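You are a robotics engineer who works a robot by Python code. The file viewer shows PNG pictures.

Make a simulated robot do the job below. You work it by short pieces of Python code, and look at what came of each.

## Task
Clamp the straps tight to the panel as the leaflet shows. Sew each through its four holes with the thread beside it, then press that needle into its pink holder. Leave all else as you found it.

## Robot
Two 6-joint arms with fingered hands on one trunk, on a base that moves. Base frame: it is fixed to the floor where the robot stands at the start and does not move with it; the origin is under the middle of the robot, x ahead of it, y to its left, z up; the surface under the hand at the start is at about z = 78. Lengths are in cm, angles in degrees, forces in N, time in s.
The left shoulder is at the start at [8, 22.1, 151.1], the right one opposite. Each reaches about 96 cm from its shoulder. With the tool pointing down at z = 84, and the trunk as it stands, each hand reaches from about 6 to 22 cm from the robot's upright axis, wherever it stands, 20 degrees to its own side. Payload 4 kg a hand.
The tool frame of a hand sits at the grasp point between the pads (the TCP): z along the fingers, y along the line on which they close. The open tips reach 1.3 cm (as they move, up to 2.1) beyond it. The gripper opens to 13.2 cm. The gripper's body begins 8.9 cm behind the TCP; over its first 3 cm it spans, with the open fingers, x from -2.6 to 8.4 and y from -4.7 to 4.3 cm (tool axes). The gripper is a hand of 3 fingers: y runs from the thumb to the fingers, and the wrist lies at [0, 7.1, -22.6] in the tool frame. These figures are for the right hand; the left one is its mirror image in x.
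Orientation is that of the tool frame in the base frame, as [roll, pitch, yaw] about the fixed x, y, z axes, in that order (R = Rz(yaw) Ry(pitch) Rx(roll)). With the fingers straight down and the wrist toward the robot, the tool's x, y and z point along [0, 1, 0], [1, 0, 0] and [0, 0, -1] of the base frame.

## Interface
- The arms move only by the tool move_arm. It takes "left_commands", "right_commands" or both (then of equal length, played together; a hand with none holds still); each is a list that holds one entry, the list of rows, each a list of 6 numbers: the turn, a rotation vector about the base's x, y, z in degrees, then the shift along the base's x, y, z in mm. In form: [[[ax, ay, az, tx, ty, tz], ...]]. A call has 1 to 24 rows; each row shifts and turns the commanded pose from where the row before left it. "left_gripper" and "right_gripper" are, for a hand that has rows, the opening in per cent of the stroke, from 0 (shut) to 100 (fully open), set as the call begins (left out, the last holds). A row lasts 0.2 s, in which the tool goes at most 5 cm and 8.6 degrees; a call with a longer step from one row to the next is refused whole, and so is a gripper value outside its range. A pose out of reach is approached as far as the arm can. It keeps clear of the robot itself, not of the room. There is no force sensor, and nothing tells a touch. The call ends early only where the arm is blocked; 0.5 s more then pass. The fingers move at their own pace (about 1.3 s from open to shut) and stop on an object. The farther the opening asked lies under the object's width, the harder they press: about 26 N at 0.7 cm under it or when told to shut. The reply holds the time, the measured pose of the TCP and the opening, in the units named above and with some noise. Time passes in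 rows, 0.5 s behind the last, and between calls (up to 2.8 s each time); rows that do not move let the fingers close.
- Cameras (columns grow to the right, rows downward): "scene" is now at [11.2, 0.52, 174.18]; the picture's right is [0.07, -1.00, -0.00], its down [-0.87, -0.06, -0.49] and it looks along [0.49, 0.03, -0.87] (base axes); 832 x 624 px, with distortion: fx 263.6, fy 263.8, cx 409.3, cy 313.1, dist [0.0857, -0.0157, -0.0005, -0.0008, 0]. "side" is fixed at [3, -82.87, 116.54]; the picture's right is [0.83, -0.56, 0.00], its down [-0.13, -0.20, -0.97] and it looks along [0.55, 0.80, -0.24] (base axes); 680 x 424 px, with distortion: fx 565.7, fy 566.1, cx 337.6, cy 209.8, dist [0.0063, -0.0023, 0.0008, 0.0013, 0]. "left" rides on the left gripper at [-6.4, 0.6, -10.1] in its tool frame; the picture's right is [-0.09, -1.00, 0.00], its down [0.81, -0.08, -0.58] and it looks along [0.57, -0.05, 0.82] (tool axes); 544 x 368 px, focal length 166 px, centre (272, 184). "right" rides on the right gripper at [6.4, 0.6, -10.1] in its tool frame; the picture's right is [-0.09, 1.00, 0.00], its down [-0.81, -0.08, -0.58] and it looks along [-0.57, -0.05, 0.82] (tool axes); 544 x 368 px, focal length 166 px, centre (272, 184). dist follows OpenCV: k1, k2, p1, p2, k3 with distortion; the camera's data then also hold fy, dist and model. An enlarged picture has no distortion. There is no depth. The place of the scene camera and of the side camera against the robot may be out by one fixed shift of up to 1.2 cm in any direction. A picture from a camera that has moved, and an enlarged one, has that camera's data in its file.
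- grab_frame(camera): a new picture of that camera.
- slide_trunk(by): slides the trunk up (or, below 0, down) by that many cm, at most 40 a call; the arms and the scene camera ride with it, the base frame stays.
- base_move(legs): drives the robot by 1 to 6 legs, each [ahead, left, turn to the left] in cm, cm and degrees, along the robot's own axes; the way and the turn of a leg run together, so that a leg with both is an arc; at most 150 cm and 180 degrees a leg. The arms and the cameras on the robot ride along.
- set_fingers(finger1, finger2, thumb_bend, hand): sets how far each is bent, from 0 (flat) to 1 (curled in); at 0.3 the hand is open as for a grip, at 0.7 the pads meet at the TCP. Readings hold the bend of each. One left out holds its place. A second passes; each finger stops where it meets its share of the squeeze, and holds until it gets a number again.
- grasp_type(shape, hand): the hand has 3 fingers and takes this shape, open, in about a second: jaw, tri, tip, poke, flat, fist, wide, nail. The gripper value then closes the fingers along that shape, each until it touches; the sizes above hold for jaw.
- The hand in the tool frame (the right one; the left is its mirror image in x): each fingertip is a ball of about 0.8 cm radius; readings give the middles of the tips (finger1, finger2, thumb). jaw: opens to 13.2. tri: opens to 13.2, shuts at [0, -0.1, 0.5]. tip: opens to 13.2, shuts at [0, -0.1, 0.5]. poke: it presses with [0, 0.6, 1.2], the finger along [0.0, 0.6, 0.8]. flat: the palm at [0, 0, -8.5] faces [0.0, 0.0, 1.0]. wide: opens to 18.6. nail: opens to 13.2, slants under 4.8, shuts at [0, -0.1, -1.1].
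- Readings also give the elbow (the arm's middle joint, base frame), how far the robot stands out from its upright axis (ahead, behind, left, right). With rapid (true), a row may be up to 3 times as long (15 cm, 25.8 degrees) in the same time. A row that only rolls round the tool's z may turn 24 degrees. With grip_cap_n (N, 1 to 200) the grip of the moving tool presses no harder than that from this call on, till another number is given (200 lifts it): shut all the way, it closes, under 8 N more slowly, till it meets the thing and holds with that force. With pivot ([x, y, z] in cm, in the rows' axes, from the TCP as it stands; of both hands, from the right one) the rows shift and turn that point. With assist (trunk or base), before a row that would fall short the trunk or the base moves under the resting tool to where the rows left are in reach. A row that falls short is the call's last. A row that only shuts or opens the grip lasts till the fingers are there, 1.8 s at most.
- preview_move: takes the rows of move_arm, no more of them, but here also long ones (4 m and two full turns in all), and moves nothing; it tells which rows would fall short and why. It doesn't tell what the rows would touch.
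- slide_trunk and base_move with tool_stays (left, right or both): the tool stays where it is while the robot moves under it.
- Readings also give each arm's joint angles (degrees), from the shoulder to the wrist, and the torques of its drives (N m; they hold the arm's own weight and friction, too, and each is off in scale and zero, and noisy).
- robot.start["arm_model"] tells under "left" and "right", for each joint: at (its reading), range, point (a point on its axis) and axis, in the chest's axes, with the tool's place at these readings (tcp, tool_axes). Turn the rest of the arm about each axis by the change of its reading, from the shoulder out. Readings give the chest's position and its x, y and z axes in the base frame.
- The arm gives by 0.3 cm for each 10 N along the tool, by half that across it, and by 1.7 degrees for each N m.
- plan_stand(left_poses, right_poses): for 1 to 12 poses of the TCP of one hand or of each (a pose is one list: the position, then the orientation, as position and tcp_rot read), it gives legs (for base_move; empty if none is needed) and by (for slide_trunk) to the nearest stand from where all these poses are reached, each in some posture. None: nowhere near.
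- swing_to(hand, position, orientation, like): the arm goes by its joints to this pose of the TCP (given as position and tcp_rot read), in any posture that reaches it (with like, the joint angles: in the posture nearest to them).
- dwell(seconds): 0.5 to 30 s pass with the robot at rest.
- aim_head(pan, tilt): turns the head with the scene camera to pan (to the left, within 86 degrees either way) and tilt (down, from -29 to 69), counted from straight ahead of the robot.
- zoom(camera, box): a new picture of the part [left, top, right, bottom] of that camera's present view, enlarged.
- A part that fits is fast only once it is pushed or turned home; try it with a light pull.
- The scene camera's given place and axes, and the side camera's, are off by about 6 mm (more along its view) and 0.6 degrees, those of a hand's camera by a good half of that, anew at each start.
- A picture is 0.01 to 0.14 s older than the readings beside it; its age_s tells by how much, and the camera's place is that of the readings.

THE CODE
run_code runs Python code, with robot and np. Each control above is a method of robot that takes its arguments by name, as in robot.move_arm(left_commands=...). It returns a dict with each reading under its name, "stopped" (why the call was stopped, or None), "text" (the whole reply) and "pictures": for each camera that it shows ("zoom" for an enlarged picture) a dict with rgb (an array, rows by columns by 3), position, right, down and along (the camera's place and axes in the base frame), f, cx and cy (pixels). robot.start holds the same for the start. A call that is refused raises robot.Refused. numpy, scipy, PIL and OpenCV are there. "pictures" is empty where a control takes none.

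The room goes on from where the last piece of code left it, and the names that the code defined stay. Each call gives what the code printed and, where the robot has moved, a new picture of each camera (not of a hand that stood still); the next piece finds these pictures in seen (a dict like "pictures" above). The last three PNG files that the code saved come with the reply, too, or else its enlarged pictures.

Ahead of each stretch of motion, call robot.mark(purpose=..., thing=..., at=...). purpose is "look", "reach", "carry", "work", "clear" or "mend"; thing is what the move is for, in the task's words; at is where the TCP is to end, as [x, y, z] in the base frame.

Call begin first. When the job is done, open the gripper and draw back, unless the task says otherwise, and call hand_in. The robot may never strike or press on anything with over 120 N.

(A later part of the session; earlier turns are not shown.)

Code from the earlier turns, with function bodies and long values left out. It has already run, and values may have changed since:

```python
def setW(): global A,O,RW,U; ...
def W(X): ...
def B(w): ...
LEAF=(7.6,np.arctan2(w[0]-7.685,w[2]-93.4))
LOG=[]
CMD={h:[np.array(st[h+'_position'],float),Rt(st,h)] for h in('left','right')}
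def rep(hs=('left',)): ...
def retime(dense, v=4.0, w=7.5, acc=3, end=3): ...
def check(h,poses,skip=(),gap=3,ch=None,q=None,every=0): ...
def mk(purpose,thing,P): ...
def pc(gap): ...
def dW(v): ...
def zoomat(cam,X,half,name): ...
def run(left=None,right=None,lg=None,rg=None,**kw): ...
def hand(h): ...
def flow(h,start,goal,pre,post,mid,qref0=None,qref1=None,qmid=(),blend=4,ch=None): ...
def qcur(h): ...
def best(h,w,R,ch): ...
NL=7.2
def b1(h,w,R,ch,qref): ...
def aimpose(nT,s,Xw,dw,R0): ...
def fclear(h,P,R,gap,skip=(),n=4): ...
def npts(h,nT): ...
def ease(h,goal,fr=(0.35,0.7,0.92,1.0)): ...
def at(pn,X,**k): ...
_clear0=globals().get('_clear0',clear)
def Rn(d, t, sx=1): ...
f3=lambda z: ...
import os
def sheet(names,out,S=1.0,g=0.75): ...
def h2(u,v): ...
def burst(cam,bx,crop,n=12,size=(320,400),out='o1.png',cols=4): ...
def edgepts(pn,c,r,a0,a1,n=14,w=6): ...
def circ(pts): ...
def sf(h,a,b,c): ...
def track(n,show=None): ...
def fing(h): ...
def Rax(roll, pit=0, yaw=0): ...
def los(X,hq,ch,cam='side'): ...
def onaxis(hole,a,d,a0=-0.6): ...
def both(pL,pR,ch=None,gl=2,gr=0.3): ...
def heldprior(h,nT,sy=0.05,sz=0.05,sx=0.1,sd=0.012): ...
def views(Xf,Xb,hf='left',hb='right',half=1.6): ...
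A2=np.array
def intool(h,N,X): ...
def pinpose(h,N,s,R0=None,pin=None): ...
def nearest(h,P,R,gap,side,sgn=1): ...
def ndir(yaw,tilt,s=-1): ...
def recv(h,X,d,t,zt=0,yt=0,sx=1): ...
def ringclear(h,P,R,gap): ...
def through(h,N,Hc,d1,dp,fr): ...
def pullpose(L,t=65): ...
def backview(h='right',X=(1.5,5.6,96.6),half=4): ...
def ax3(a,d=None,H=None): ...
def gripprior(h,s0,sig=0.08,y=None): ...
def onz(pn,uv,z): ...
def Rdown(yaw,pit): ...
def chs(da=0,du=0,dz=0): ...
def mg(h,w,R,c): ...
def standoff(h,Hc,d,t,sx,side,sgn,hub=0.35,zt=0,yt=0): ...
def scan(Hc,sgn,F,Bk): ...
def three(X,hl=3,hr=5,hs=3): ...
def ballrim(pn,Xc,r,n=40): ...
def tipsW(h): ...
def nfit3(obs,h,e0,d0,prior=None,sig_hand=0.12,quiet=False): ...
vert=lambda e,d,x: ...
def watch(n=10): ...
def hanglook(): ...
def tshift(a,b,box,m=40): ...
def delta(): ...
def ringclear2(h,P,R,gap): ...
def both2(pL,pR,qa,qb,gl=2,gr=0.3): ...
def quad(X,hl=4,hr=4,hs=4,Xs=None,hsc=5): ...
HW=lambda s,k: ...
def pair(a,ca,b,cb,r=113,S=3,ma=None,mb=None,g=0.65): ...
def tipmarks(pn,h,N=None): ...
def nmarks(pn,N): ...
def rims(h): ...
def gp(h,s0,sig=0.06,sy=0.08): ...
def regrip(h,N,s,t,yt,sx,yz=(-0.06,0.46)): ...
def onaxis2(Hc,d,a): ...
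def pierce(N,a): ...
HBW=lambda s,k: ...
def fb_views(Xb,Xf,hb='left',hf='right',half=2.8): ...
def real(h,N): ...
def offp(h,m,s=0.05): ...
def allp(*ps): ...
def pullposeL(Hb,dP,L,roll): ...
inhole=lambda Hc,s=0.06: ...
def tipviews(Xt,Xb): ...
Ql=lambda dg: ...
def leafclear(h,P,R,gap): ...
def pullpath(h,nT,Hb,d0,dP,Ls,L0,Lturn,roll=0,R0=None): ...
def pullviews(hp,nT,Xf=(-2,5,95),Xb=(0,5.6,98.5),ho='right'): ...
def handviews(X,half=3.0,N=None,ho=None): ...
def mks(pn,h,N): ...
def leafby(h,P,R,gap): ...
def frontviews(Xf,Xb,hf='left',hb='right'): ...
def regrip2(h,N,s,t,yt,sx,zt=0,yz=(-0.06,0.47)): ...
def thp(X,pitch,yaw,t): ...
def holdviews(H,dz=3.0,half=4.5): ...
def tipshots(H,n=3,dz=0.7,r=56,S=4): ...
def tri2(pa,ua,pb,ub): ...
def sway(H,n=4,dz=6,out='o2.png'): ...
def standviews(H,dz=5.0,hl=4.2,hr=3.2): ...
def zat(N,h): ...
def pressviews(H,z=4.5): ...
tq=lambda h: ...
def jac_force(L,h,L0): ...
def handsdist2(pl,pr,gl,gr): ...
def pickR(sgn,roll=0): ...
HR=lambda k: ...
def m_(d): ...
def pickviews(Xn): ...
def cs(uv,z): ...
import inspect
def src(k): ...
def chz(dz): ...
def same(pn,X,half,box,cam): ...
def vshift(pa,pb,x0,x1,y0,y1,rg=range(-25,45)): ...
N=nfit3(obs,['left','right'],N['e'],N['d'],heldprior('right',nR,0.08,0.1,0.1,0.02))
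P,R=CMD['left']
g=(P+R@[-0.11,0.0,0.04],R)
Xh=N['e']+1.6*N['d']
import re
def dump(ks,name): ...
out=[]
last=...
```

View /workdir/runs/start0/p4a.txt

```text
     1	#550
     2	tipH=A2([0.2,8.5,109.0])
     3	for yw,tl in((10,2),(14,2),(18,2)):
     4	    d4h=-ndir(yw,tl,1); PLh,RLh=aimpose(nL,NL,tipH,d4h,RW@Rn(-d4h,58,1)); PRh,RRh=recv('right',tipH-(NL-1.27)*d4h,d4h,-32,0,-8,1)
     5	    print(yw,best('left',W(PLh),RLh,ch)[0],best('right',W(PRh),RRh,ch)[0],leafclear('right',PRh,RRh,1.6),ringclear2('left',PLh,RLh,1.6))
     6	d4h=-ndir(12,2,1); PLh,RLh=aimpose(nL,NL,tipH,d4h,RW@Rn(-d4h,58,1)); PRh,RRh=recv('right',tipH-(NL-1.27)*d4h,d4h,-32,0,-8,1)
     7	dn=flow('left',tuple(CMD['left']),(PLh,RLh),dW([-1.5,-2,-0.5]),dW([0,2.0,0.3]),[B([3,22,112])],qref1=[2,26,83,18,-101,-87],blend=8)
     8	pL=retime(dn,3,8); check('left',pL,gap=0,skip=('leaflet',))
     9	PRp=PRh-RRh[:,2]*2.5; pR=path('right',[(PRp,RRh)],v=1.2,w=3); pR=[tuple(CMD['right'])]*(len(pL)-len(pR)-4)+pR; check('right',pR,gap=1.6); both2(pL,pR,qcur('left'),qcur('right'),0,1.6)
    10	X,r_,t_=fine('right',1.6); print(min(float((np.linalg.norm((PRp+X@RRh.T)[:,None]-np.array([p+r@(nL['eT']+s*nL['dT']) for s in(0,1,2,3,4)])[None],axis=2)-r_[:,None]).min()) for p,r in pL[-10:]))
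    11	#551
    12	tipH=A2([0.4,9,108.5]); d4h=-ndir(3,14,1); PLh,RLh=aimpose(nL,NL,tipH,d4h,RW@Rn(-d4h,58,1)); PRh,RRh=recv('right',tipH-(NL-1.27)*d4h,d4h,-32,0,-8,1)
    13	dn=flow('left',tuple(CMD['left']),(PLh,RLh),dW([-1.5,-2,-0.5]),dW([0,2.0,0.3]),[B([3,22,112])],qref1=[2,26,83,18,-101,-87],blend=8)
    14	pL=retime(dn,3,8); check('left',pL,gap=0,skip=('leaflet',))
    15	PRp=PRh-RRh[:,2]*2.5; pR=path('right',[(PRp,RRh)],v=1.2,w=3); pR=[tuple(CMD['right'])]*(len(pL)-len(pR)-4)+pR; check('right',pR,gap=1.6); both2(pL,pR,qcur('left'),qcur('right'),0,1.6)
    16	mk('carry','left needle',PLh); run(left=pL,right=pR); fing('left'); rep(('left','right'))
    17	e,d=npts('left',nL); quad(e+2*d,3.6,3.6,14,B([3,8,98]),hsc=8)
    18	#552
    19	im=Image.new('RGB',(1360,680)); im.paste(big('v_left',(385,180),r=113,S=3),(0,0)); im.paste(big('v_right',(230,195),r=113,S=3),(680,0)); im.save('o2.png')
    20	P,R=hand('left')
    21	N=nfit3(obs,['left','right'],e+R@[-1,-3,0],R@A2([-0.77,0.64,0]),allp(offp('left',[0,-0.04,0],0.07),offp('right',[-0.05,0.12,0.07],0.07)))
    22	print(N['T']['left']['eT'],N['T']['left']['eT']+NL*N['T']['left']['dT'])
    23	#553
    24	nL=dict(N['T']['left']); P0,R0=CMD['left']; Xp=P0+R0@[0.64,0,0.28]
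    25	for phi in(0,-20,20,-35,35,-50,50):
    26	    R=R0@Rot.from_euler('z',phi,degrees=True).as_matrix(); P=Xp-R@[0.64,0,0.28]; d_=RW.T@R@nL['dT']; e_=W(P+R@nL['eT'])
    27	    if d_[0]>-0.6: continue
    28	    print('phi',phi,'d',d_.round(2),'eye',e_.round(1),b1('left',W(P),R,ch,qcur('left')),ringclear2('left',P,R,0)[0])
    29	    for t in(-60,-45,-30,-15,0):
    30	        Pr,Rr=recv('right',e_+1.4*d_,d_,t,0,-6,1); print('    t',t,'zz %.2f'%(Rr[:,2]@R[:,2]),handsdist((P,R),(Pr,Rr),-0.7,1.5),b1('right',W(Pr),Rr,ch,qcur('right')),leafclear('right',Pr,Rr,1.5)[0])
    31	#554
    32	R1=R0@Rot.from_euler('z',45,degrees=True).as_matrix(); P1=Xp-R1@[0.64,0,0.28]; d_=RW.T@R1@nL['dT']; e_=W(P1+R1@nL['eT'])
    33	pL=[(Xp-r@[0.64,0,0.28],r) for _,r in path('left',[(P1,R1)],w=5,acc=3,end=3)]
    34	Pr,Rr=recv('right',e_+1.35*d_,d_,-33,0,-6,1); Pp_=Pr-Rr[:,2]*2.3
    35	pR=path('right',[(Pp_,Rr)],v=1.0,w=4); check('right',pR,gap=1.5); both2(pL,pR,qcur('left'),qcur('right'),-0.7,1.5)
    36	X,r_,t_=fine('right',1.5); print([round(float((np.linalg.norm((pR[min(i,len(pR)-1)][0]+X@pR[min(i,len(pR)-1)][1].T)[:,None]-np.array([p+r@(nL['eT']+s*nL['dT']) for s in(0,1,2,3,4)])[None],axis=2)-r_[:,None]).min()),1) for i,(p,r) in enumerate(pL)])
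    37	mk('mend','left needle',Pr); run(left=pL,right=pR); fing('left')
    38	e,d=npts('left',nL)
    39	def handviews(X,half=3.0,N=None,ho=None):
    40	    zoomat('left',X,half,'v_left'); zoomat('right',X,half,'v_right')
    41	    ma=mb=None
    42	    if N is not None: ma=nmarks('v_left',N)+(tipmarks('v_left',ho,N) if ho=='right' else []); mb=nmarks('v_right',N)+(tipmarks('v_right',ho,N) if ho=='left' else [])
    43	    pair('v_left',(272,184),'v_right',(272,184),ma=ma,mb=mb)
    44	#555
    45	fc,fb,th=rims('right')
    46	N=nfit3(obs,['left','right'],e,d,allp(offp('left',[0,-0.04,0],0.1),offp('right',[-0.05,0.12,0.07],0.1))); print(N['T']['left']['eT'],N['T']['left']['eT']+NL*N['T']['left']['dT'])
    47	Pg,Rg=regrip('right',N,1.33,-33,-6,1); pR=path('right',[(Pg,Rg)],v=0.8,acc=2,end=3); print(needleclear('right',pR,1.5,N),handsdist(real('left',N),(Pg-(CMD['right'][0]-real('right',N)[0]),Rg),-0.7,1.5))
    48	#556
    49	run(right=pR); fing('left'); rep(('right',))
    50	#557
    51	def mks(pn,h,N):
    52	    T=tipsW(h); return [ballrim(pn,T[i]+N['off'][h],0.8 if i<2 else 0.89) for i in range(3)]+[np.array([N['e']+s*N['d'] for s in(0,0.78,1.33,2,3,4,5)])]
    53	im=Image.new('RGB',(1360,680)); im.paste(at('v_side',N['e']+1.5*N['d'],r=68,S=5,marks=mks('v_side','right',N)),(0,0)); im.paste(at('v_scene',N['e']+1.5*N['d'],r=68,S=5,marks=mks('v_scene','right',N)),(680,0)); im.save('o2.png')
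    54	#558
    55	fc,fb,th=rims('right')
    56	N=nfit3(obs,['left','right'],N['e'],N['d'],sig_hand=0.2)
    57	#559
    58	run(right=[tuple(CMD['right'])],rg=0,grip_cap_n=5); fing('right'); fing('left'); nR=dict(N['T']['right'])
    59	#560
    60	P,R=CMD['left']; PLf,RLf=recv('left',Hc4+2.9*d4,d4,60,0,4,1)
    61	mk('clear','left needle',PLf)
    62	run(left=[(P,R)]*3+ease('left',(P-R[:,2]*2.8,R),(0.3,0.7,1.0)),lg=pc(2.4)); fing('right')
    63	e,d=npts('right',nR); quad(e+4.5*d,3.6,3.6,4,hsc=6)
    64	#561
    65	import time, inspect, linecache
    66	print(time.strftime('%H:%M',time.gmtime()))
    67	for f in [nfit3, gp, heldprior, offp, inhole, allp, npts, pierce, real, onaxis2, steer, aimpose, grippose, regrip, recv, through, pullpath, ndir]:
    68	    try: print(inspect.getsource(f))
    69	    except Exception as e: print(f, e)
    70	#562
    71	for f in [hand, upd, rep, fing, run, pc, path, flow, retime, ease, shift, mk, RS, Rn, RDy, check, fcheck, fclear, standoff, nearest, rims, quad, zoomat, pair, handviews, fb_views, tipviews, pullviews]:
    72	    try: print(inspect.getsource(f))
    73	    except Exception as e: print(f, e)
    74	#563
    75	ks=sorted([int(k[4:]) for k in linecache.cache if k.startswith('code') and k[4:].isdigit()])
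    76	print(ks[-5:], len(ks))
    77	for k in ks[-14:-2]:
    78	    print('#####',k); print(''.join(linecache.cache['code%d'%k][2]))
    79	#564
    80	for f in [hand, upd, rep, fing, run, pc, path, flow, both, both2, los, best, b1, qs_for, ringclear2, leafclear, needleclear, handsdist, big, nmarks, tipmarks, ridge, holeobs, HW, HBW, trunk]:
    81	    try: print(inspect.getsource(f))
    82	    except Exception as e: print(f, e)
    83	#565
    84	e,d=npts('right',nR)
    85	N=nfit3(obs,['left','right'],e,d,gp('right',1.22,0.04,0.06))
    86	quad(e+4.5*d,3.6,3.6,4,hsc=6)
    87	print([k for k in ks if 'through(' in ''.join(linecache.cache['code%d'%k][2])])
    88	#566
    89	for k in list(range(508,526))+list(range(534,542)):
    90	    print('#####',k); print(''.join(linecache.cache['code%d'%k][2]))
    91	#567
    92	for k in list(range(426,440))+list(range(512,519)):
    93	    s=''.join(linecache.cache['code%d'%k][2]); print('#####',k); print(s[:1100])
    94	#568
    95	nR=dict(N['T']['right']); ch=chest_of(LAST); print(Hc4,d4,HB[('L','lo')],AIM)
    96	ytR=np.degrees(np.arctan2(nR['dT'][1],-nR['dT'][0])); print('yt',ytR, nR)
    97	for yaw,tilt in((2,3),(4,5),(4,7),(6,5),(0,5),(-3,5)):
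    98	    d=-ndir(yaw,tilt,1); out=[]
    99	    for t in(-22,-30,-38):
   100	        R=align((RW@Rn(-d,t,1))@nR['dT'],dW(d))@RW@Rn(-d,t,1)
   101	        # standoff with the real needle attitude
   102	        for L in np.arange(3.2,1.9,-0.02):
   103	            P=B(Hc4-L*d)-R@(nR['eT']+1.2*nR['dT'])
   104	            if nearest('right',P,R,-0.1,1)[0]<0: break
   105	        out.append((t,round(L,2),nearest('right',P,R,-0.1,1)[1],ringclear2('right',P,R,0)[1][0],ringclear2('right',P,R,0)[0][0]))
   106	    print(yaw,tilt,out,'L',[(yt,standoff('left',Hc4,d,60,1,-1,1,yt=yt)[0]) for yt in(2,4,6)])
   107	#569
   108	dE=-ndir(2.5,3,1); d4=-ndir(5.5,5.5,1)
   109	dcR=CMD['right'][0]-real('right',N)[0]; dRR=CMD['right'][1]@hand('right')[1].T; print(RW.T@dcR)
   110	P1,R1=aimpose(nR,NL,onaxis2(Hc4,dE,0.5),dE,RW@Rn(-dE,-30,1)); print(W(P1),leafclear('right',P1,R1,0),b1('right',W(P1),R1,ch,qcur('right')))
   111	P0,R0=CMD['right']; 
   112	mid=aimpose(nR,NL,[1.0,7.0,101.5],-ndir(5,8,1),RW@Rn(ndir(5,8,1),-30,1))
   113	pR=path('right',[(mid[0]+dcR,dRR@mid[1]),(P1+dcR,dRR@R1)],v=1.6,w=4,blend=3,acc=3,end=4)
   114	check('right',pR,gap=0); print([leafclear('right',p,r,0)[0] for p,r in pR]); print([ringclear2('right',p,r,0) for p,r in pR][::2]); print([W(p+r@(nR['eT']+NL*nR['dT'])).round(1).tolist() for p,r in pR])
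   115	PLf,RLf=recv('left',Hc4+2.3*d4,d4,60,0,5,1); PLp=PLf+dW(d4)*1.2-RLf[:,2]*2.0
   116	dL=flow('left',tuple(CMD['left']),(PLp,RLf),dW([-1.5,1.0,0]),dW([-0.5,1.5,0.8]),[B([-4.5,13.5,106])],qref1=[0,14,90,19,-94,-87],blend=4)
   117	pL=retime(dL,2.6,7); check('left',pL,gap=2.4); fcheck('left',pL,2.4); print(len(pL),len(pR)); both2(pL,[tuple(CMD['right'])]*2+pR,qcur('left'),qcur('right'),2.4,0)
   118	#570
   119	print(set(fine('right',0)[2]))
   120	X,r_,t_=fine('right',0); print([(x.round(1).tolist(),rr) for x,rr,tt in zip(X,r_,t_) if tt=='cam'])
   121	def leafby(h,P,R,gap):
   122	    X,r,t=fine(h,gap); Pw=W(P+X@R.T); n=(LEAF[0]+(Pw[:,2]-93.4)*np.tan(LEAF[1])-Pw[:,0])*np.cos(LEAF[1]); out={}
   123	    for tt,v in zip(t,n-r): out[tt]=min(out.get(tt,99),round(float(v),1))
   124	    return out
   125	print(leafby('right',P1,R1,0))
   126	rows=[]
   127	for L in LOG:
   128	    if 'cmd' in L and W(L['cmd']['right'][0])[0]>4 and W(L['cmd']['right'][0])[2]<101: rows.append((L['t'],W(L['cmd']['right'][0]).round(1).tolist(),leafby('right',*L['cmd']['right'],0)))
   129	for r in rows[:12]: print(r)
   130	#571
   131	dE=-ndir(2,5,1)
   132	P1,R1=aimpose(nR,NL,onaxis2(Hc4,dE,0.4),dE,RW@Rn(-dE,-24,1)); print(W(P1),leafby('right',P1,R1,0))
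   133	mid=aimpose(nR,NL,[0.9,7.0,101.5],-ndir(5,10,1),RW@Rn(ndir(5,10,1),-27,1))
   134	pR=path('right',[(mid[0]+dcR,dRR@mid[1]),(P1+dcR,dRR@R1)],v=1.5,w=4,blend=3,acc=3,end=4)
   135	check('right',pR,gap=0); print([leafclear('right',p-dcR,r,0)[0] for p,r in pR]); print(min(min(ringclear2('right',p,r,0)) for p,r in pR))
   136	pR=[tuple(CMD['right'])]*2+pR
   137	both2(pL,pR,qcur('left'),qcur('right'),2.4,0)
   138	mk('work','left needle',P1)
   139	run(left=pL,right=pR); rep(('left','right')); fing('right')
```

View /workdir/runs/start0/p4b.txt

```text
     1	#572
     2	e,d=npts('right',nR)
     3	 ('v_left',HW('L','lo'),(316.5,195.5),0.8),('v_left',HW('L','uo'),(213.5,239),1),('v_left',HW('L','li'),(262,131),1)]
     4	N=nfit3(obs,['right','left'],e,d,heldprior('right',nR)); print(pierce(N,-0.2),pierce(N,-1.0),'want',onaxis2(Hc4,dE,-0.2),onaxis2(Hc4,dE,-1.0))
     5	#573
     6	dE=-ndir(2,4,1)
     7	g0=steer('right',N,NL,onaxis2(Hc4,dE,0.05),dE); g=steer('right',N,NL,onaxis2(Hc4,dE,-0.3),dE)
     8	run(right=ease('right',g0,(0.5,1.0))+[lerp(g0,g,0.7),g]); rep(('right',))
     9	#574
    10	e,d=npts('right',nR); fing('right')
    11	N=nfit3(obs,['right'],e,d,heldprior('right',nR,sx=0.2)); print(pierce(N,-0.2),pierce(N,-1.0),'want',onaxis2(Hc4,dE,-0.2),onaxis2(Hc4,dE,-1.0))
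    12	k0=PICS['k_right']['rgb'].copy(); PICS['k0']=dict(PICS['k_right']); zoomat('right',e+3*d,4,'k_right')
    13	im=Image.new('RGB',(1360,680)); im.paste(big('k0',(272,120),r=85,S=4),(0,0)); im.paste(big('k_right',(272,120),r=85,S=4),(680,0)); im.save('o2.png')
    14	#575
    15	g0=steer('right',N,NL,onaxis2(Hc4,dE,-0.36)+[0,-0.02,0],dE); g=steer('right',N,NL,onaxis2(Hc4,dE,-1.6)+[0,-0.01,0],dE)
    16	run(right=[g0]+[lerp(g0,g,f) for f in(0.1,0.3,0.55,0.8,0.95,1.0)]); rep(('right',)); fing('right')
    17	e,d=npts('right',nR); zoomat('right',e+3*d,4,'k_right')
    18	im=Image.new('RGB',(1360,680)); im.paste(at('v_side',B([-2,6.7,97.5]),r=68,S=5),(0,0)); im.paste(big('k_right',(272,120),r=85,S=4),(680,0)); im.save('o1.png')
    19	#576
    20	 ('v_left','tip',(315,184),1.5),('v_left','on',(311.5,208),1.2),('v_left',HW('L','lo'),(299.7,206),0.8),('v_left',HW('L','uo'),(196.3,249.5),1),('v_left',HW('L','li'),(245.5,141),1),
    21	 ('v_side','tip',(343,216.3),0.7),('v_side',HW('L','lo'),(357,208),0.5),('v_side',HW('L','uo'),(359,149.5),0.6)]
    22	N=nfit3(obs,['right','left'],e,d,heldprior('right',nR,sx=0.1)); print(pierce(N,-0.2),pierce(N,-1.0),'want',onaxis2(Hc4,dE,-0.2),onaxis2(Hc4,dE,-1.0))
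    23	nR=dict(N['T']['right'])
    24	s0=(Hc4[0]-W(N['e'])[0])/(N['d']@A); dp=s0-1.2-2.55; print(s0,dp)
    25	fr=[0.04,0.12,0.24,0.38,0.52,0.66,0.8,0.92,1.0]
    26	pR=through('right',N,Hc4,d4,dp,fr)
    27	dcR=CMD['right'][0]-real('right',N)[0]; dcL=CMD['left'][0]-real('left',N)[0]
    28	for i,f in enumerate(fr):
    29	    Q=Rot.from_rotvec(dW(-d4)*np.radians(5*f)).as_matrix(); Xa=B(Hc4)+dcR; pR[i]=(Xa+Q@(pR[i][0]-Xa),Q@pR[i][1])
    30	print((RW.T@pR[-1][1])[:,2],nearest('right',pR[-1][0]-dcR,pR[-1][1],-0.1,1),ringclear2('right',pR[-1][0]-dcR,pR[-1][1],0))
    31	#577
    32	for pr in(0.1,):
    33	    N=nfit3(obs+[('k_right','sh',(265,100.5),1.5),('k_right','on',(270.5,170),1.5)],['right','left'],e,d,heldprior('right',{'eT':A2([1.2,-0.05,0.41]),'dT':nR['dT']},sx=0.06)); print(pierce(N,-0.2),pierce(N,-1.0))
    34	nR=dict(N['T']['right'])
    35	#578
    36	N=nfit3(obs+[('k_right','sh',(265,100.5),1.5),('k_right','on',(270.5,170),1.5)],['right','left'],e,d,heldprior('right',{'eT':A2([1.2,-0.05,0.41]),'dT':A2([-0.999,-0.022,0.043])},sx=0.06)); nR=dict(N['T']['right'])
    37	d4=-ndir(5.5,6,1)
    38	s0=(Hc4[0]-W(N['e'])[0])/(N['d']@A); dp=s0-1.2-2.6; print(s0,dp)
    39	pR=through('right',N,Hc4,d4,dp,fr)
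    40	dcR=CMD['right'][0]-real('right',N)[0]; dcL=CMD['left'][0]-real('left',N)[0]
    41	for i,f in enumerate(fr):
    42	    Q=Rot.from_rotvec(dW(-d4)*np.radians(5*f)).as_matrix(); Xa=B(Hc4)+dcR; pR[i]=(Xa+Q@(pR[i][0]-Xa),Q@pR[i][1])
    43	print(nearest('right',pR[-1][0]-dcR,pR[-1][1],-0.1,1),ringclear2('right',pR[-1][0]-dcR,pR[-1][1],0))
    44	Pn,Rn_=recv('left',Hc4+2.75*d4,d4,60,0,5,1); Pn=Pn+dcL
    45	pL=path('left',[(Pn+dW(d4)*0.6,Rn_),(Pn,Rn_)],v=0.5,blend=0.5,acc=2,end=3); print(len(pL),nearest('left',Pn-dcL,Rn_,2.4,-1))
    46	Nn={'e':B(Hc4-3.8*d4),'d':dW(d4),'off':N['off']}; print(needleclear('left',pL,2.4,Nn))
    47	mk('work','left needle',pR[-1][0]); run(left=pL,right=pR); rep(('left','right')); fing('right')
    48	for n in('v_left','v_right','v_side','v_scene'): os.remove(n+'.png')
    49	im=Image.new('RGB',(1360,680)); im.paste(at('v_side',B([-2.5,6.7,97.5]),r=85,S=4),(0,0)); im.paste(at('v_scene',B([-2.5,6.7,97.5]),r=56,S=6),(680,0)); im.save('o1.png')
    50	#579
    51	e,d=npts('right',nR); fc,fb,th=rims('left')
    52	 ('v_side','tip',(312,236.3),0.7),('v_side','on',(345,218.3),0.6),('v_side',HW('L','lo'),(366.7,205.3),0.6),('v_side',HW('L','li'),(415,213.7),0.5),('v_side',HW('L','ui'),(417.2,152.5),0.5),
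    53	 ('v_right','sh',(252,101.5),2),('v_right','on',(263.5,228),1.2),('v_right',HBW('L','lo'),(265.5,230.5),1.2)]
    54	N=nfit3(obs,['right','left'],e,d,heldprior('right',nR,sx=0.06,sd=0.025)); print(pierce(N,-0.2),pierce(N,-1.0))
    55	print(nearest('right',*real('right',N),-0.1,1),nearest('left',*real('left',N),0,-1))
    56	#580
    57	nR=dict(N['T']['right']); d4=-ndir(5.5,7.7,1); dcR=CMD['right'][0]-real('right',N)[0]; dcL=CMD['left'][0]-real('left',N)[0]
    58	Hq=Hc4+[0,-0.02,-0.02]
    59	pR=through('right',N,Hq,d4,0.37,[0.3,0.6,0.85,1.0])
    60	s0=(Hc4[0]-W(N['e'])[0])/(N['d']@A); tipN=Hq+d4*(NL-s0+0.37); Nn={'e':B(tipN-NL*d4),'d':dW(d4),'off':N['off']}
    61	print('R',nearest('right',pR[-1][0]-dcR,pR[-1][1],-0.1,1),ringclear2('right',pR[-1][0]-dcR,pR[-1][1],0))
    62	for yt in(4,5,6):
    63	    Pg,Rg=regrip('left',Nn,NL-1.42,60,yt,1,yz=(-0.06,0.48)); print(yt,[nearest('left',Pg-dcL,Rg,g,-1) for g in(0,1.6)],fclear('left',Pg-dcL,Rg,1.6),W(Pg))
    64	#581
    65	Pg,Rg=regrip('left',Nn,NL-1.38,60,5,1,yz=(-0.06,0.48))
    66	mk('reach','left needle',Pg)
    67	run(left=ease('left',(Pg,Rg)),right=pR,lg=pc(1.6)); rep(('left','right')); fing('right')
    68	def frontviews(Xf,Xb,hf='left',hb='right'):
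    69	    zoomat(hf,B(Xf),2.6,'v_'+hf); zoomat(hb,B(Xb),2.8,'v_'+hb); zoomat('side',B(Xf),2,'v_side'); zoomat('scene',B(Xf),2,'v_scene')
    70	    for n in('v_left','v_right','v_side','v_scene'): os.remove(n+'.png')
    71	    pair('v_left',(272,184),'v_right',(272,184))
    72	    im=Image.new('RGB',(1360,680)); im.paste(at('v_side',B(Xf),r=68,S=5),(0,0)); im.paste(at('v_scene',B(Xf),r=56,S=6),(680,0)); im.save('o1.png')
    73	frontviews([-2.7,6.6,97.3],[1,6.6,97.8])
    74	#582
    75	e,d=npts('right',nR); fc,fb,th=rims('left')
    76	 ('v_side','tip',(311.3,229),0.7),('v_side','on',(335,215.7),0.6),('v_side',HW('L','lo'),(369.2,198.3),0.8),
    77	 ('v_scene','tip',(414.7,341.5),1.0),('v_scene','on',(414.7,336),0.5),('v_scene',HW('L','ui'),(447,271.3),0.6),('v_scene',HW('L','li'),(447,290.5),0.6),
    78	 ('v_right','sh',(237,118),2),('v_right','on',(250,230),1.5)]
    79	N=nfit3(obs,['right','left'],e,d,heldprior('right',nR,sx=0.08,sd=0.025)); print(pierce(N,-0.2),pierce(N,-1.0))
    80	print(nearest('right',*real('right',N),-0.1,1),nearest('left',*real('left',N),0,-1))
    81	#583
    82	P,R=CMD['left']; h0=hand('left')[0]
    83	run(left=[(P+R@[-0.02,-0.04,-0.075],R)]); mv=R.T@(hand('left')[0]-h0); print(mv.round(2))
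    84	if 0.445<0.42-mv[2]<0.53:
    85	    run(left=[tuple(CMD['left'])],lg=0,grip_cap_n=5); fing('left'); fing('right'); rep(('left','right'))
    86	    frontviews([-2.7,6.6,97.3],[1,6.6,97.8])
    87	#584
    88	run(left=[(P+R@[-0.02,-0.10,-0.065],R)]); mv=R.T@(hand('left')[0]-h0); print(mv.round(2))
    89	if 0.445<0.42-mv[2]<0.53:
    90	    run(left=[tuple(CMD['left'])],lg=0,grip_cap_n=5); fing('left'); fing('right'); rep(('left','right'))
    91	    frontviews([-2.7,6.6,97.3],[1,6.6,97.8])
    92	#585
    93	Pr,Rr=real('left',N); N['e']=N['e']+0.04*N['d']
    94	nL={'eT':Rr.T@(N['e']-Pr),'dT':Rr.T@N['d']}; print(nL, nL['eT']+5.9*nL['dT'])
    95	ch=chest_of(LAST)
    96	# hand-over candidates
    97	for eye,dd_ in(((-12,6,98),ndir(-3,0)),((-12,8,99),ndir(10,5)),((-13,9,100),ndir(15,10))):
    98	    eye=A2(eye,float); Pl,Rl=aimpose(nL,0,eye,dd_,RW@Rn(-dd_,60,1)); print(eye,'L',b1('left',W(Pl),Rl,ch,qcur('left')))
    99	    for t in(-25,-35,-45):
   100	        Pq,Rq=recv('right',eye+1.25*dd_,dd_,t,0,0,1); print('   ',t,b1('right',W(Pq),Rq,ch,qcur('right')),handsdist((Pl,Rl),(Pq,Rq),0,1.6),fclear('right',Pq,Rq,1.6,n=2))
   101	# pull end
   102	for yw,tl in((-6,-10),(10,0),(25,0),(35,0),(35,-12),(45,-10)):
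   103	    dd_=ndir(yw,tl); print(yw,tl,(Hc4+32*dd_).round(1),[(t,b1('right',W(recv('right',Hc4+33.3*dd_,dd_,t,0,0,1)[0]),recv('right',Hc4+33.3*dd_,dd_,t,0,0,1)[1],ch,qcur('right'))) for t in(-35,-60,-85)])
   104	# holder
   105	for yw in(0,20,40,60,80,100):
   106	    z=A2([np.cos(np.radians(yw)),np.sin(np.radians(yw)),0]); x=A2([0,0,1.]); R_=RW@A2([x,np.cross(z,x),z]).T
   107	    print('holder',yw,best('right',A2([-9.25,15.5,85.5])-0.46*z,R_,ch),fclear('right',B(A2([-9.25,15.5,85.3])-0.46*z),R_,0,n=3))
   108	#586
   109	dX=-ndir(3,5,1); fr=np.r_[0.02,0.06,0.12,np.linspace(0.19,0.93,11),1.0]
   110	pull1=through('left',N,Hc4+[0,-0.02,0],dX,4.6,fr)
   111	dcL=CMD['left'][0]-real('left',N)[0]
   112	eyeH=A2([-10.5,5.9,98.0]); dH=ndir(-5,-2)
   113	Pl,Rl=aimpose(nL,0,eyeH,dH,RW@Rn(-dH,66,1)); Pl=Pl+dcL
   114	rest=path('left',[(Pl,Rl)],v=1.2,w=4,acc=2,end=3,start=pull1[-1])
   115	pL=[tuple(CMD['left'])]*4+pull1+rest
   116	check('left',pL,gap=0); fcheck('left',pL[8:],0); print([W(p+r@nL['eT']-dcL).round(1).tolist() for p,r in pL[3::2]])
   117	P,R=CMD['right']; Pq,Rq=recv('right',eyeH+1.25*dH,dH,-28,0,0,1); Pq=Pq+dcR; Pp_=Pq-Rq[:,2]*2.4
   118	Rm=lerp((P,R),(Pq,Rq),0.5)[1]
   119	wp=[(P-R[:,2]*2.2+dW([0.5,0,0]),R),(B([3.0,1.5,108.5]),R),(B([-1.5,0.8,111.0]),Rm),(B([-8,2,108.5]),Rq),(Pp_,Rq)]
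   120	pR=[(P,R)]*2+path('right',wp,v=1.7,w=5,blend=3,acc=3,end=3); print(len(pL),len(pR))
   121	check('right',pR,gap=2.4); fcheck('right',pR[4:],2.4); print([min(ringclear2('right',p-dcR,r,2.4))[0] for p,r in pR]); both2(pL,pR,qcur('left'),qcur('right'),0,2.4)
   122	#587
   123	pR=[(P,R)]*2+path('right',wp,v=1.22,w=5,blend=3,acc=2,end=3); print(len(pL),len(pR))
   124	both2(pL,pR,qcur('left'),qcur('right'),0,2.4)
   125	mk('work','left thread',pL[-1][0]); run(left=pL,right=pR,rg=pc(2.0)); fing('left'); rep(('left','right'))
   126	e,d=npts('left',nL); quad(e+2*d,3.6,3.6,13,B([-5,5,92]),hsc=8)
   127	#588
   128	
   129	#589
   130	fc,fb,th=rims('right')
   131	N=nfit3(obs,['left','right'],e,d,allp(offp('left',[0.03,-0.04,-0.04],0.1),offp('right',[0.03,0.03,0.03],0.1)))
   132	def regrip2(h,N,s,t,yt,sx,zt=0,yz=(-0.06,0.47)):
   133	    dc=CMD[h][0]-(hand(h)[0]+N['off'][h]); dR=CMD[h][1]@hand(h)[1].T; dw=RW.T@N['d']; dd=dw*np.sign(dw[0])
   134	    R=RW@Rn(dd,t,sx)@Rot.from_euler('yz',[zt,yt],degrees=True).as_matrix(); print('needle in tool',(R.T@N['d']).round(3)); return N['e']+s*N['d']-R@[0,*yz]+dc,dR@R
   135	Pg,Rg=regrip2('right',N,1.35,-28,0,1,zt=-3); pR=path('right',[(Pg,Rg)],v=0.8,acc=2,end=3); print(needleclear('right',pR,1.6,N))
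   136	#590
   137	N=nfit3(obs[:6],['left','right'],e,d,allp(offp('left',[0.03,-0.04,-0.04],0.07),offp('right',[0.03,0.03,0.03],0.07)))
   138	T=tipsW('right'); print([proj(C('v_left'),t).round() for t in T], LAST['right_fingertips'])
   139	#591
   140	N=nfit3(obs,['left','right'],e,d,allp(offp('left',[0.03,-0.04,-0.04],0.1),offp('right',[0.03,0.03,0.03],0.1)))
   141	Pg,Rg=regrip2('right',N,1.35,-28,0,1,zt=-3); pR=path('right',[(Pg,Rg)],v=0.8,acc=2,end=3); print(needleclear('right',pR,1.6,N))
   142	mk('reach','left needle',Pg); run(right=pR,rg=pc(1.6)); fing('left'); rep(('right',))
   143	#592
   144	fc,fb,th=rims('right')
   145	N=nfit3(obs,['left','right'],N['e'],N['d'],sig_hand=0.2)
   146	#593
   147	run(right=[tuple(CMD['right'])],rg=0,grip_cap_n=5); fing('right'); fing('left'); nR=dict(N['T']['right'])
   148	#594
   149	for n in('v_left','v_right','v_side','v_scene'): os.remove(n+'.png')
   150	#595
   151	Xn=B([-5.5,5.3,82])
   152	for n in('v_left','v_right','v_side','v_scene','h_right','h_side'): os.remove(n+'.png')
   153	im=Image.new('RGB',(1360,680)); im.paste(big('v_side',(340,212),r=170,S=2),(0,0)); im.paste(big('v_right',(272,184),r=113,S=3),(680,0)); im.save('o1.png')
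   154	im=Image.new('RGB',(1360,680)); im.paste(big('v_left',(272,184),r=113,S=3),(0,0)); im.paste(at('v_scene',Xn,r=113,S=3),(680,0)); im.save('o2.png')
   155	im=Image.new('RGB',(1360,680)); im.paste(at('h_right',B([-9.25,15.5,81.4]),r=42,S=8),(0,0)); im.paste(at('h_side',B([-9.25,15.5,81.4]),r=56,S=6),(680,0)); im.save('o3.png')
   156	#596
   157	N=nfit3(obs,['left','right'],B([-4.5,5.5,84.7]),dW([-0.4,-0.1,-0.9]))
   158	print(inspect.getsource(poly3)); print(inspect.getsource(threadpose))
   159	print([k for k in ks if 'grip_cap_n=12' in ''.join(linecache.cache['code%d'%k][2])])
```

View /workdir/runs/start0/h.txt

```text
     1	def frontviews(Xf,Xb,hf='left',hb='right'):
     2	    zoomat(hf,B(Xf),2.6,'v_'+hf); zoomat(hb,B(Xb),2.8,'v_'+hb); zoomat('side',B(Xf),2,'v_side'); zoomat('scene',B(Xf),2,'v_scene')
     3	    for n in('v_left','v_right','v_side','v_scene'): os.remove(n+'.png')
     4	    pair('v_left',(272,184),'v_right',(272,184))
     5	    im=Image.new('RGB',(1360,680)); im.paste(at('v_side',B(Xf),r=68,S=5),(0,0)); im.paste(at('v_scene',B(Xf),r=56,S=6),(680,0)); im.save('o1.png')
     6	
     7	def fb_views(Xb,Xf,hb='left',hf='right',half=2.8):
     8	    zoomat(hf,B(Xf),half,'v_'+hf); zoomat(hb,B(Xb),half,'v_'+hb); os.remove('v_right.png'); os.remove('v_left.png'); pair('v_left',(272,184),'v_right',(272,184))
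     9	
    10	def tipviews(Xt,Xb):
    11	    zoomat('right',Xt,2,'v_right'); zoomat('left',B(Xb),2.8,'v_left'); os.remove('v_right.png'); os.remove('v_left.png')
    12	    im=Image.new('RGB',(1360,680)); im.paste(big('v_left',(272,184),r=113,S=3),(0,0)); im.paste(big('v_right',(265,250),r=68,S=5,g=0.5),(680,0)); im.save('o2.png')
    13	
    14	HW=lambda s,k:A2([-1.0,*HOLE[(s,k)]])
    15	
    16	HR=lambda k:A2([-0.6,*HOLE[('R',k)]])
    17	
    18	HBW=lambda s,k:A2([-0.2,*HB[(s,k)]])
    19	
    20	def pierce(N,a): e_,d_=W(N['e']),RW.T@N['d']; return (e_+d_*(a-e_[0])/d_[0]).round(2)
    21	
    22	def real(h,N): P,R=hand(h); return P+N['off'][h],R
    23	
    24	def onaxis2(Hc,d,a): return Hc+d*(a-Hc[0])/d[0]
    25	
    26	def mks(pn,h,N):
    27	    T=tipsW(h); return [ballrim(pn,T[i]+N['off'][h],0.8 if i<2 else 0.89) for i in range(3)]+[np.array([N['e']+s*N['d'] for s in(0,0.78,1.33,2,3,4,5)])]
    28	
    29	def m_(d): return d*A2([1,-1,1])
    30	
    31	def thp(X,pitch,yaw,t):
    32	    dx=A2([np.sin(np.radians(pitch))*np.cos(np.radians(yaw)),np.sin(np.radians(pitch))*np.sin(np.radians(yaw)),np.cos(np.radians(pitch))])
    33	    R=RW@Rn(dx,t,1); return B(X)-R@[0,-0.08,0.4]+dcR,R
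    34	
    35	def ringclear2(h,P,R,gap):
    36	    X,r,t=fine(h,gap); Xw=W(P+X@R.T); out=[]
    37	    for uc in(5.85,-5.85):
    38	        an=np.linspace(0,np.pi,15); pts=np.r_[np.c_[np.full(15,-0.9),uc+1.75*np.cos(an),105.15+1.75*np.sin(an)],[[-0.9,uc+du,z] for du in np.linspace(-1.9,1.9,7) for z in(101.5,102.5,103.5,104.3)]]
    39	        D=np.linalg.norm(Xw[:,None]-pts[None],axis=2)-r[:,None]-0.15; i=D.min(1).argmin(); out.append((round(float(D.min()),2),t[i]))
    40	    return out
    41	
    42	def leafclear(h,P,R,gap):
    43	    X,r,t=fine(h,gap); Pw=W(P+X@R.T); n=(LEAF[0]+(Pw[:,2]-93.4)*np.tan(LEAF[1])-Pw[:,0])*np.cos(LEAF[1]); du=np.maximum(0,Pw[:,1]-10.3); dz=np.maximum(0,93-Pw[:,2])
    44	    d=np.where((du>0)|(dz>0),np.sqrt(n**2+du**2+dz**2),n)-r; i=d.argmin(); return round(float(d[i]),1),t[i]
    45	
    46	def needleclear(h,ps,gap,N):
    47	    X,r,t=fine(h,gap); nd=np.array([N['e']+s*N['d'] for s in np.linspace(0,NL,37)]); out=[]; dc=hand(h)[0]+N['off'][h]-CMD[h][0]
    48	    for P,R in ps:
    49	        D=np.linalg.norm((P+dc+X@R.T)[:,None]-nd[None],axis=2)-r[:,None]-0.13; i,j=np.unravel_index(D.argmin(),D.shape); out.append((round(float(D[i,j]),2),t[i]))
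    50	    return out
    51	
    52	def los(X,hq,ch,cam='side'):
    53	    o=C('nR_s')['position'] if cam=='side' else seen_now(cam)['position']; v=B(X)-o; L=np.linalg.norm(v); v/=L; out=[]
    54	    for h,q,g in hq:
    55	        S=spheres(h,q,ch,g); w=S[0]-o; t=np.clip(w@v,0,L-2.5); d=np.linalg.norm(w-t[:,None]*v,axis=1)-S[1]; i=d.argmin(); out.append((h,round(d[i],1),S[2][i]))
    56	    return out
    57	
    58	
```

```python
P,R=CMD['right']; Pu=P-R[:,2]*8.5+dW([0.5,0,0]); mk('clear','right needle',Pu)
run(right=[(P,R)]*3+ease('right',(P-R[:,2]*2.8,R),(0.3,0.7,1.0)),rg=pc(2.4)); fing('left')
nL={'eT':A2([-1.22,-0.08,0.45]),'dT':A2([1.,0,0])}; e,d=npts('left',nL)
zoomat('left',e+4*d,4.0,'v_left'); zoomat('right',e+4*d,4.0,'v_right'); zoomat('scene',e+4.5*d,2,'v_scene'); [os.remove(n+'.png') for n in('v_left','v_right','v_scene')]
Nn={'e':e,'d':d,'off':{}}; HPk={h:hand(h) for h in('left','right')}
pair('v_left',(272,184),'v_right',(272,184),r=170,S=2,ma=nmarks('v_left',Nn),mb=nmarks('v_right',Nn)); at('v_scene',e+4.5*d,r=68,S=5,marks=nmarks('v_scene',Nn)).save('o1.png')
```

```text
left t 1469.5 [[-1.18, 0.52, 0.62], [1.25, 0.62, 0.56], [0.01, -0.93, 0.6]] D 1.50
at 1469 s; pictures: scene, right, side, o2.png, o1.png
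```

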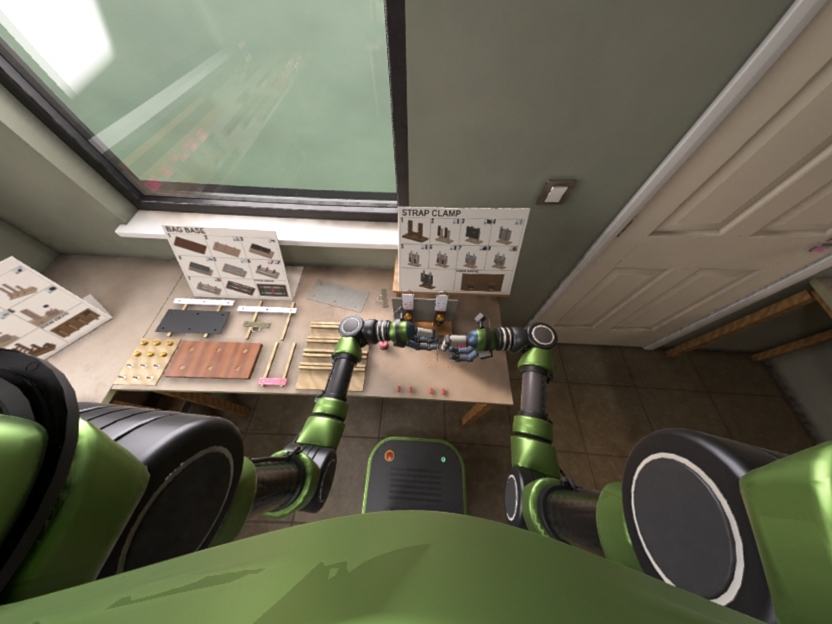

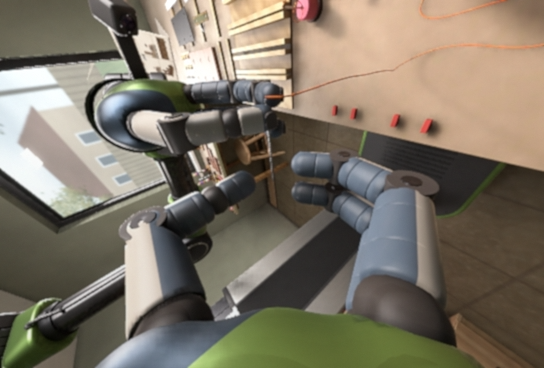

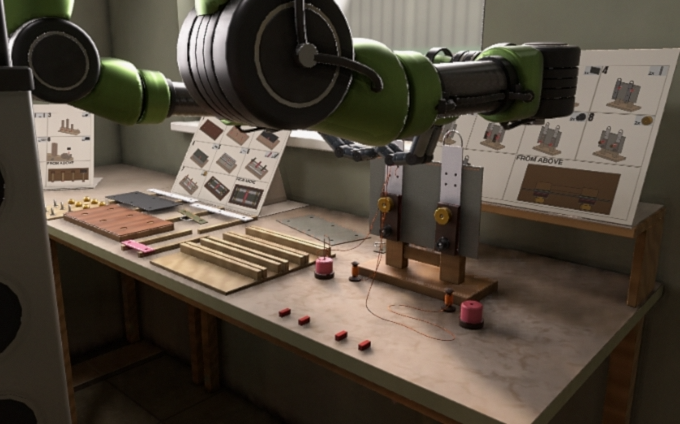

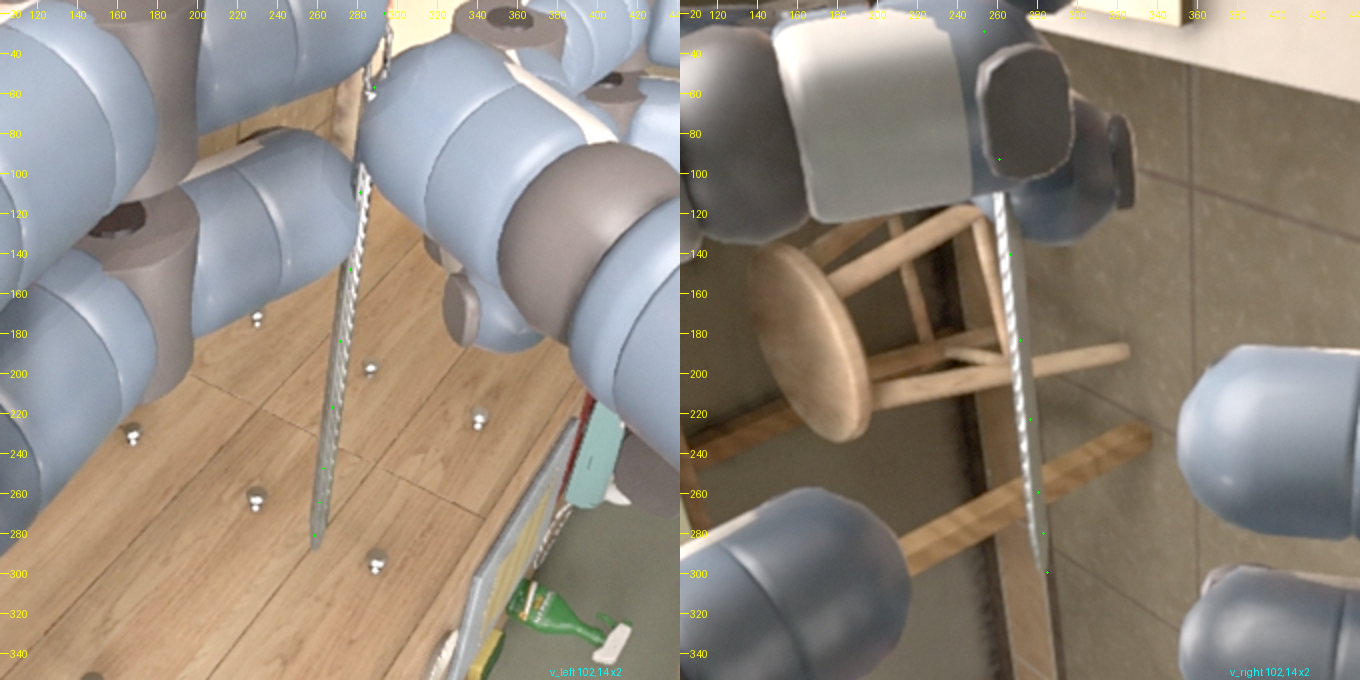

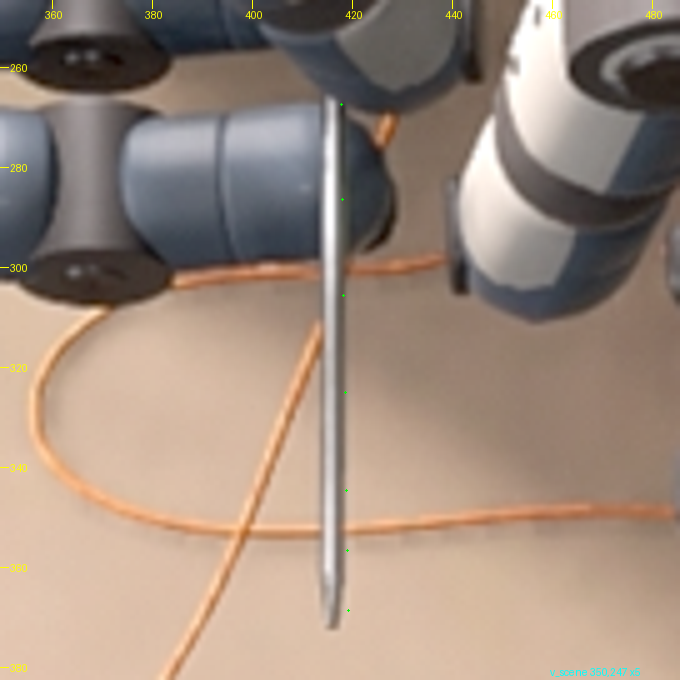

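```python
obs=[('v_left','tip',(259.5,287),1),('v_left','sh',(288,61),1.5),('v_left','on',(277,148)),('v_right','tip',(282.5,299),1.2),('v_right','on',(265,130)),('v_scene','tip',(416,372),0.7),('v_scene','on',(416,280),0.5)]
N=nfit3(obs,['left'],e,d,gp('left',1.22,0.04,0.06)); nL=dict(N['T']['left'])
ch=chz(-9); H1=HR('uo'); dE=ndir(2,4,1); d1=ndir(4.5,7.5,1)
P1,R1=aimpose(nL,NL,onaxis2(H1,dE,-1.75),dE,RW@Rn(dE,38,1)); print(W(P1),best('left',W(P1),R1,ch))
Pe,Re=recv('left',H1-2.35*d1,d1,38,0,0,1); print('end',b1('left',W(Pe),Re,ch,[-24,23,87,-6,-104,-65]),ringclear2('left',Pe,Re,0),nearest('left',Pe,Re,0,-1,-1))
for t in(-45,-52,-58):
    Pr,Rr=recv('right',H1+2.4*d1,d1,t,0,-4,1); print(t,best('right',W(Pr),Rr,ch),ringclear2('right',Pr,Rr,1.6),nearest('right',Pr,Rr,0,1,-1),leafclear('right',Pr,Rr,1.6),leafby('right',Pr,Rr,1.6),fclear('right',Pr,Rr,1.6,skip=('leaflet',),n=3))
print([(t,yt,standoff('left',H1,d1,t,1,-1,-1,yt=yt)) for t in(30,38,46) for yt in(0,)],[(t,yt,standoff('right',H1,d1,t,1,1,-1,yt=yt)) for t in(-52,) for yt in(-2,-4,-6)])
dz=A2([0,0,-9.]); sL=(CMD['left'][0]+dz,CMD['left'][1])
dL=flow('left',sL,(P1,R1),dW([0,0.3,1.0]),dW([-2.0,0,0]),[B([-14,-5,99.5])],qref0=qcur('left'),qref1=[-24,23,87,-6,-104,-65],blend=3,ch=ch)
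pL=retime(dL,2.5,7.5,end=5); check('left',pL,gap=0,ch=ch,every=4)
print([((RW.T@r)[:,0].round(1).tolist(),(RW.T@r)[2,2].round(1)) for p,r in pL[::4]]); print([W(p+r@(nL['eT']+NL*nL['dT'])).round(1).tolist() for p,r in pL[::3]])
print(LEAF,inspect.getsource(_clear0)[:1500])
```

```text
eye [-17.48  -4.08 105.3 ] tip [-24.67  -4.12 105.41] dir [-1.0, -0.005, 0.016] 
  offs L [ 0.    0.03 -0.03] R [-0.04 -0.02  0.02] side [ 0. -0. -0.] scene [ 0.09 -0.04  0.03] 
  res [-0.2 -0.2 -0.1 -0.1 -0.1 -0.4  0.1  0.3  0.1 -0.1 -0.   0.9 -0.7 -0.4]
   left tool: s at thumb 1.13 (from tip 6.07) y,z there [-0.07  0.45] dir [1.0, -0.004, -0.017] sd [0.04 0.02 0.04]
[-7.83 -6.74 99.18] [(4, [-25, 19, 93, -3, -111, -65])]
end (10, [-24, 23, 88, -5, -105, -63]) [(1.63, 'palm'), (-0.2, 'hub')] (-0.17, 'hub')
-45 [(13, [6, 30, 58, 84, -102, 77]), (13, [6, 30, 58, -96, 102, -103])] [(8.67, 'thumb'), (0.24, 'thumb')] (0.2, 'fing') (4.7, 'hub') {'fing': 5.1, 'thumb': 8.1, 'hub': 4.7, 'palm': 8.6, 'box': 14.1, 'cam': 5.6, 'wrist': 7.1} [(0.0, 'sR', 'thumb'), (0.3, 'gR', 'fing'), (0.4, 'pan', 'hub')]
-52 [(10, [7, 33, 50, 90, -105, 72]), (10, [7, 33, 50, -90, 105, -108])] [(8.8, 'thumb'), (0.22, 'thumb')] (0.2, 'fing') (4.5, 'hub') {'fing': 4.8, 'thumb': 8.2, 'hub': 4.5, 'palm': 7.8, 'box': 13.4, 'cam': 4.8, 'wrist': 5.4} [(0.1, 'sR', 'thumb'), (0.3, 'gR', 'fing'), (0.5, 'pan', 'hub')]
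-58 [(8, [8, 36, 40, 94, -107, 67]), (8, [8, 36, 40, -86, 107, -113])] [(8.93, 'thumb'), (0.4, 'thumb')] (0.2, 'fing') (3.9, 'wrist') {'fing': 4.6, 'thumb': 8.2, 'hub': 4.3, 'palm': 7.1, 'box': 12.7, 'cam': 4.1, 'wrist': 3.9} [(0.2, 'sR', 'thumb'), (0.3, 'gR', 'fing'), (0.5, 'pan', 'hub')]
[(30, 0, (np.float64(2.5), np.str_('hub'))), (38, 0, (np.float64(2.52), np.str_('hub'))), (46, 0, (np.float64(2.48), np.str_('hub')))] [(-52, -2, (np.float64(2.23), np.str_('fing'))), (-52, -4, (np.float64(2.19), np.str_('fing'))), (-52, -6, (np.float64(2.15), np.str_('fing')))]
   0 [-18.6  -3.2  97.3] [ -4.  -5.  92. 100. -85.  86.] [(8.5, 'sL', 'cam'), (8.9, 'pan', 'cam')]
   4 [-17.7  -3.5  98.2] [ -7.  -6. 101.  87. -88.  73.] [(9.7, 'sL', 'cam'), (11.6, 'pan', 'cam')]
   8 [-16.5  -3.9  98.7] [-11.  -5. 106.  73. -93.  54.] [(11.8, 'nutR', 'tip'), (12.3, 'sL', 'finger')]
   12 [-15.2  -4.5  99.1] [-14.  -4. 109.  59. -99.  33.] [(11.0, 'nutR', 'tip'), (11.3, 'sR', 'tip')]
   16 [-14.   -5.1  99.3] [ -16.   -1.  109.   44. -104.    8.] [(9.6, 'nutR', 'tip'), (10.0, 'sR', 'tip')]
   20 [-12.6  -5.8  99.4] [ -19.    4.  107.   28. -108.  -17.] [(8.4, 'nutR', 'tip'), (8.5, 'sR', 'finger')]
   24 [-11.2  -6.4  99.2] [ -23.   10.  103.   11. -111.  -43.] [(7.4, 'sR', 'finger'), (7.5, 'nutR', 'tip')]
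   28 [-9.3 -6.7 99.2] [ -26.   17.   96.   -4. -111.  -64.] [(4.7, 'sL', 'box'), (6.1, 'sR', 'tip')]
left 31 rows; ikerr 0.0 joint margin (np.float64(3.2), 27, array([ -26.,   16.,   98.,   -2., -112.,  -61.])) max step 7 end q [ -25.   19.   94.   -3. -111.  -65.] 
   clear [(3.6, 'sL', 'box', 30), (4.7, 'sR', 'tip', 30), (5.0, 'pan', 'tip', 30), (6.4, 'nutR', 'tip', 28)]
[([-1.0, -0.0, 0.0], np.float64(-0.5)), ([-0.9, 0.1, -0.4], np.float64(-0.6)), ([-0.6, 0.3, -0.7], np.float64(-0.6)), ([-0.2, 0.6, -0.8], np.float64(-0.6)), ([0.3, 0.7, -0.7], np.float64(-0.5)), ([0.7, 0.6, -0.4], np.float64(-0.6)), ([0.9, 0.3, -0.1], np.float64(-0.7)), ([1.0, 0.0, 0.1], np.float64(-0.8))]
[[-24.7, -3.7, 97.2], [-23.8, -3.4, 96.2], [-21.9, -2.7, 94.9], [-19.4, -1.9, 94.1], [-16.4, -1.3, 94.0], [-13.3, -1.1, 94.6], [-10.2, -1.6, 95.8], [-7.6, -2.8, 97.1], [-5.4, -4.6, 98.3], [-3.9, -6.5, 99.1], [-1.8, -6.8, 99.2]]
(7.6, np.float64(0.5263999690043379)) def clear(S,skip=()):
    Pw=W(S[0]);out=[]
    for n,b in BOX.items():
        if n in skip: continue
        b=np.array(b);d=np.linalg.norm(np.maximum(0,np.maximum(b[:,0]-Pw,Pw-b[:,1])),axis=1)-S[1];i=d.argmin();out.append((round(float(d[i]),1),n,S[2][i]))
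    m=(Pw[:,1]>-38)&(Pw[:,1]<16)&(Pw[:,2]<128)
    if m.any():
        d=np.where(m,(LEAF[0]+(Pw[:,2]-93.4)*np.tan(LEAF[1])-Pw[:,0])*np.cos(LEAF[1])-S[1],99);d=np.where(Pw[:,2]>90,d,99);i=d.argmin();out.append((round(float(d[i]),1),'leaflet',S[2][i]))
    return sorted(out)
at 1469 s; pictures: none, as the robot has not moved
```

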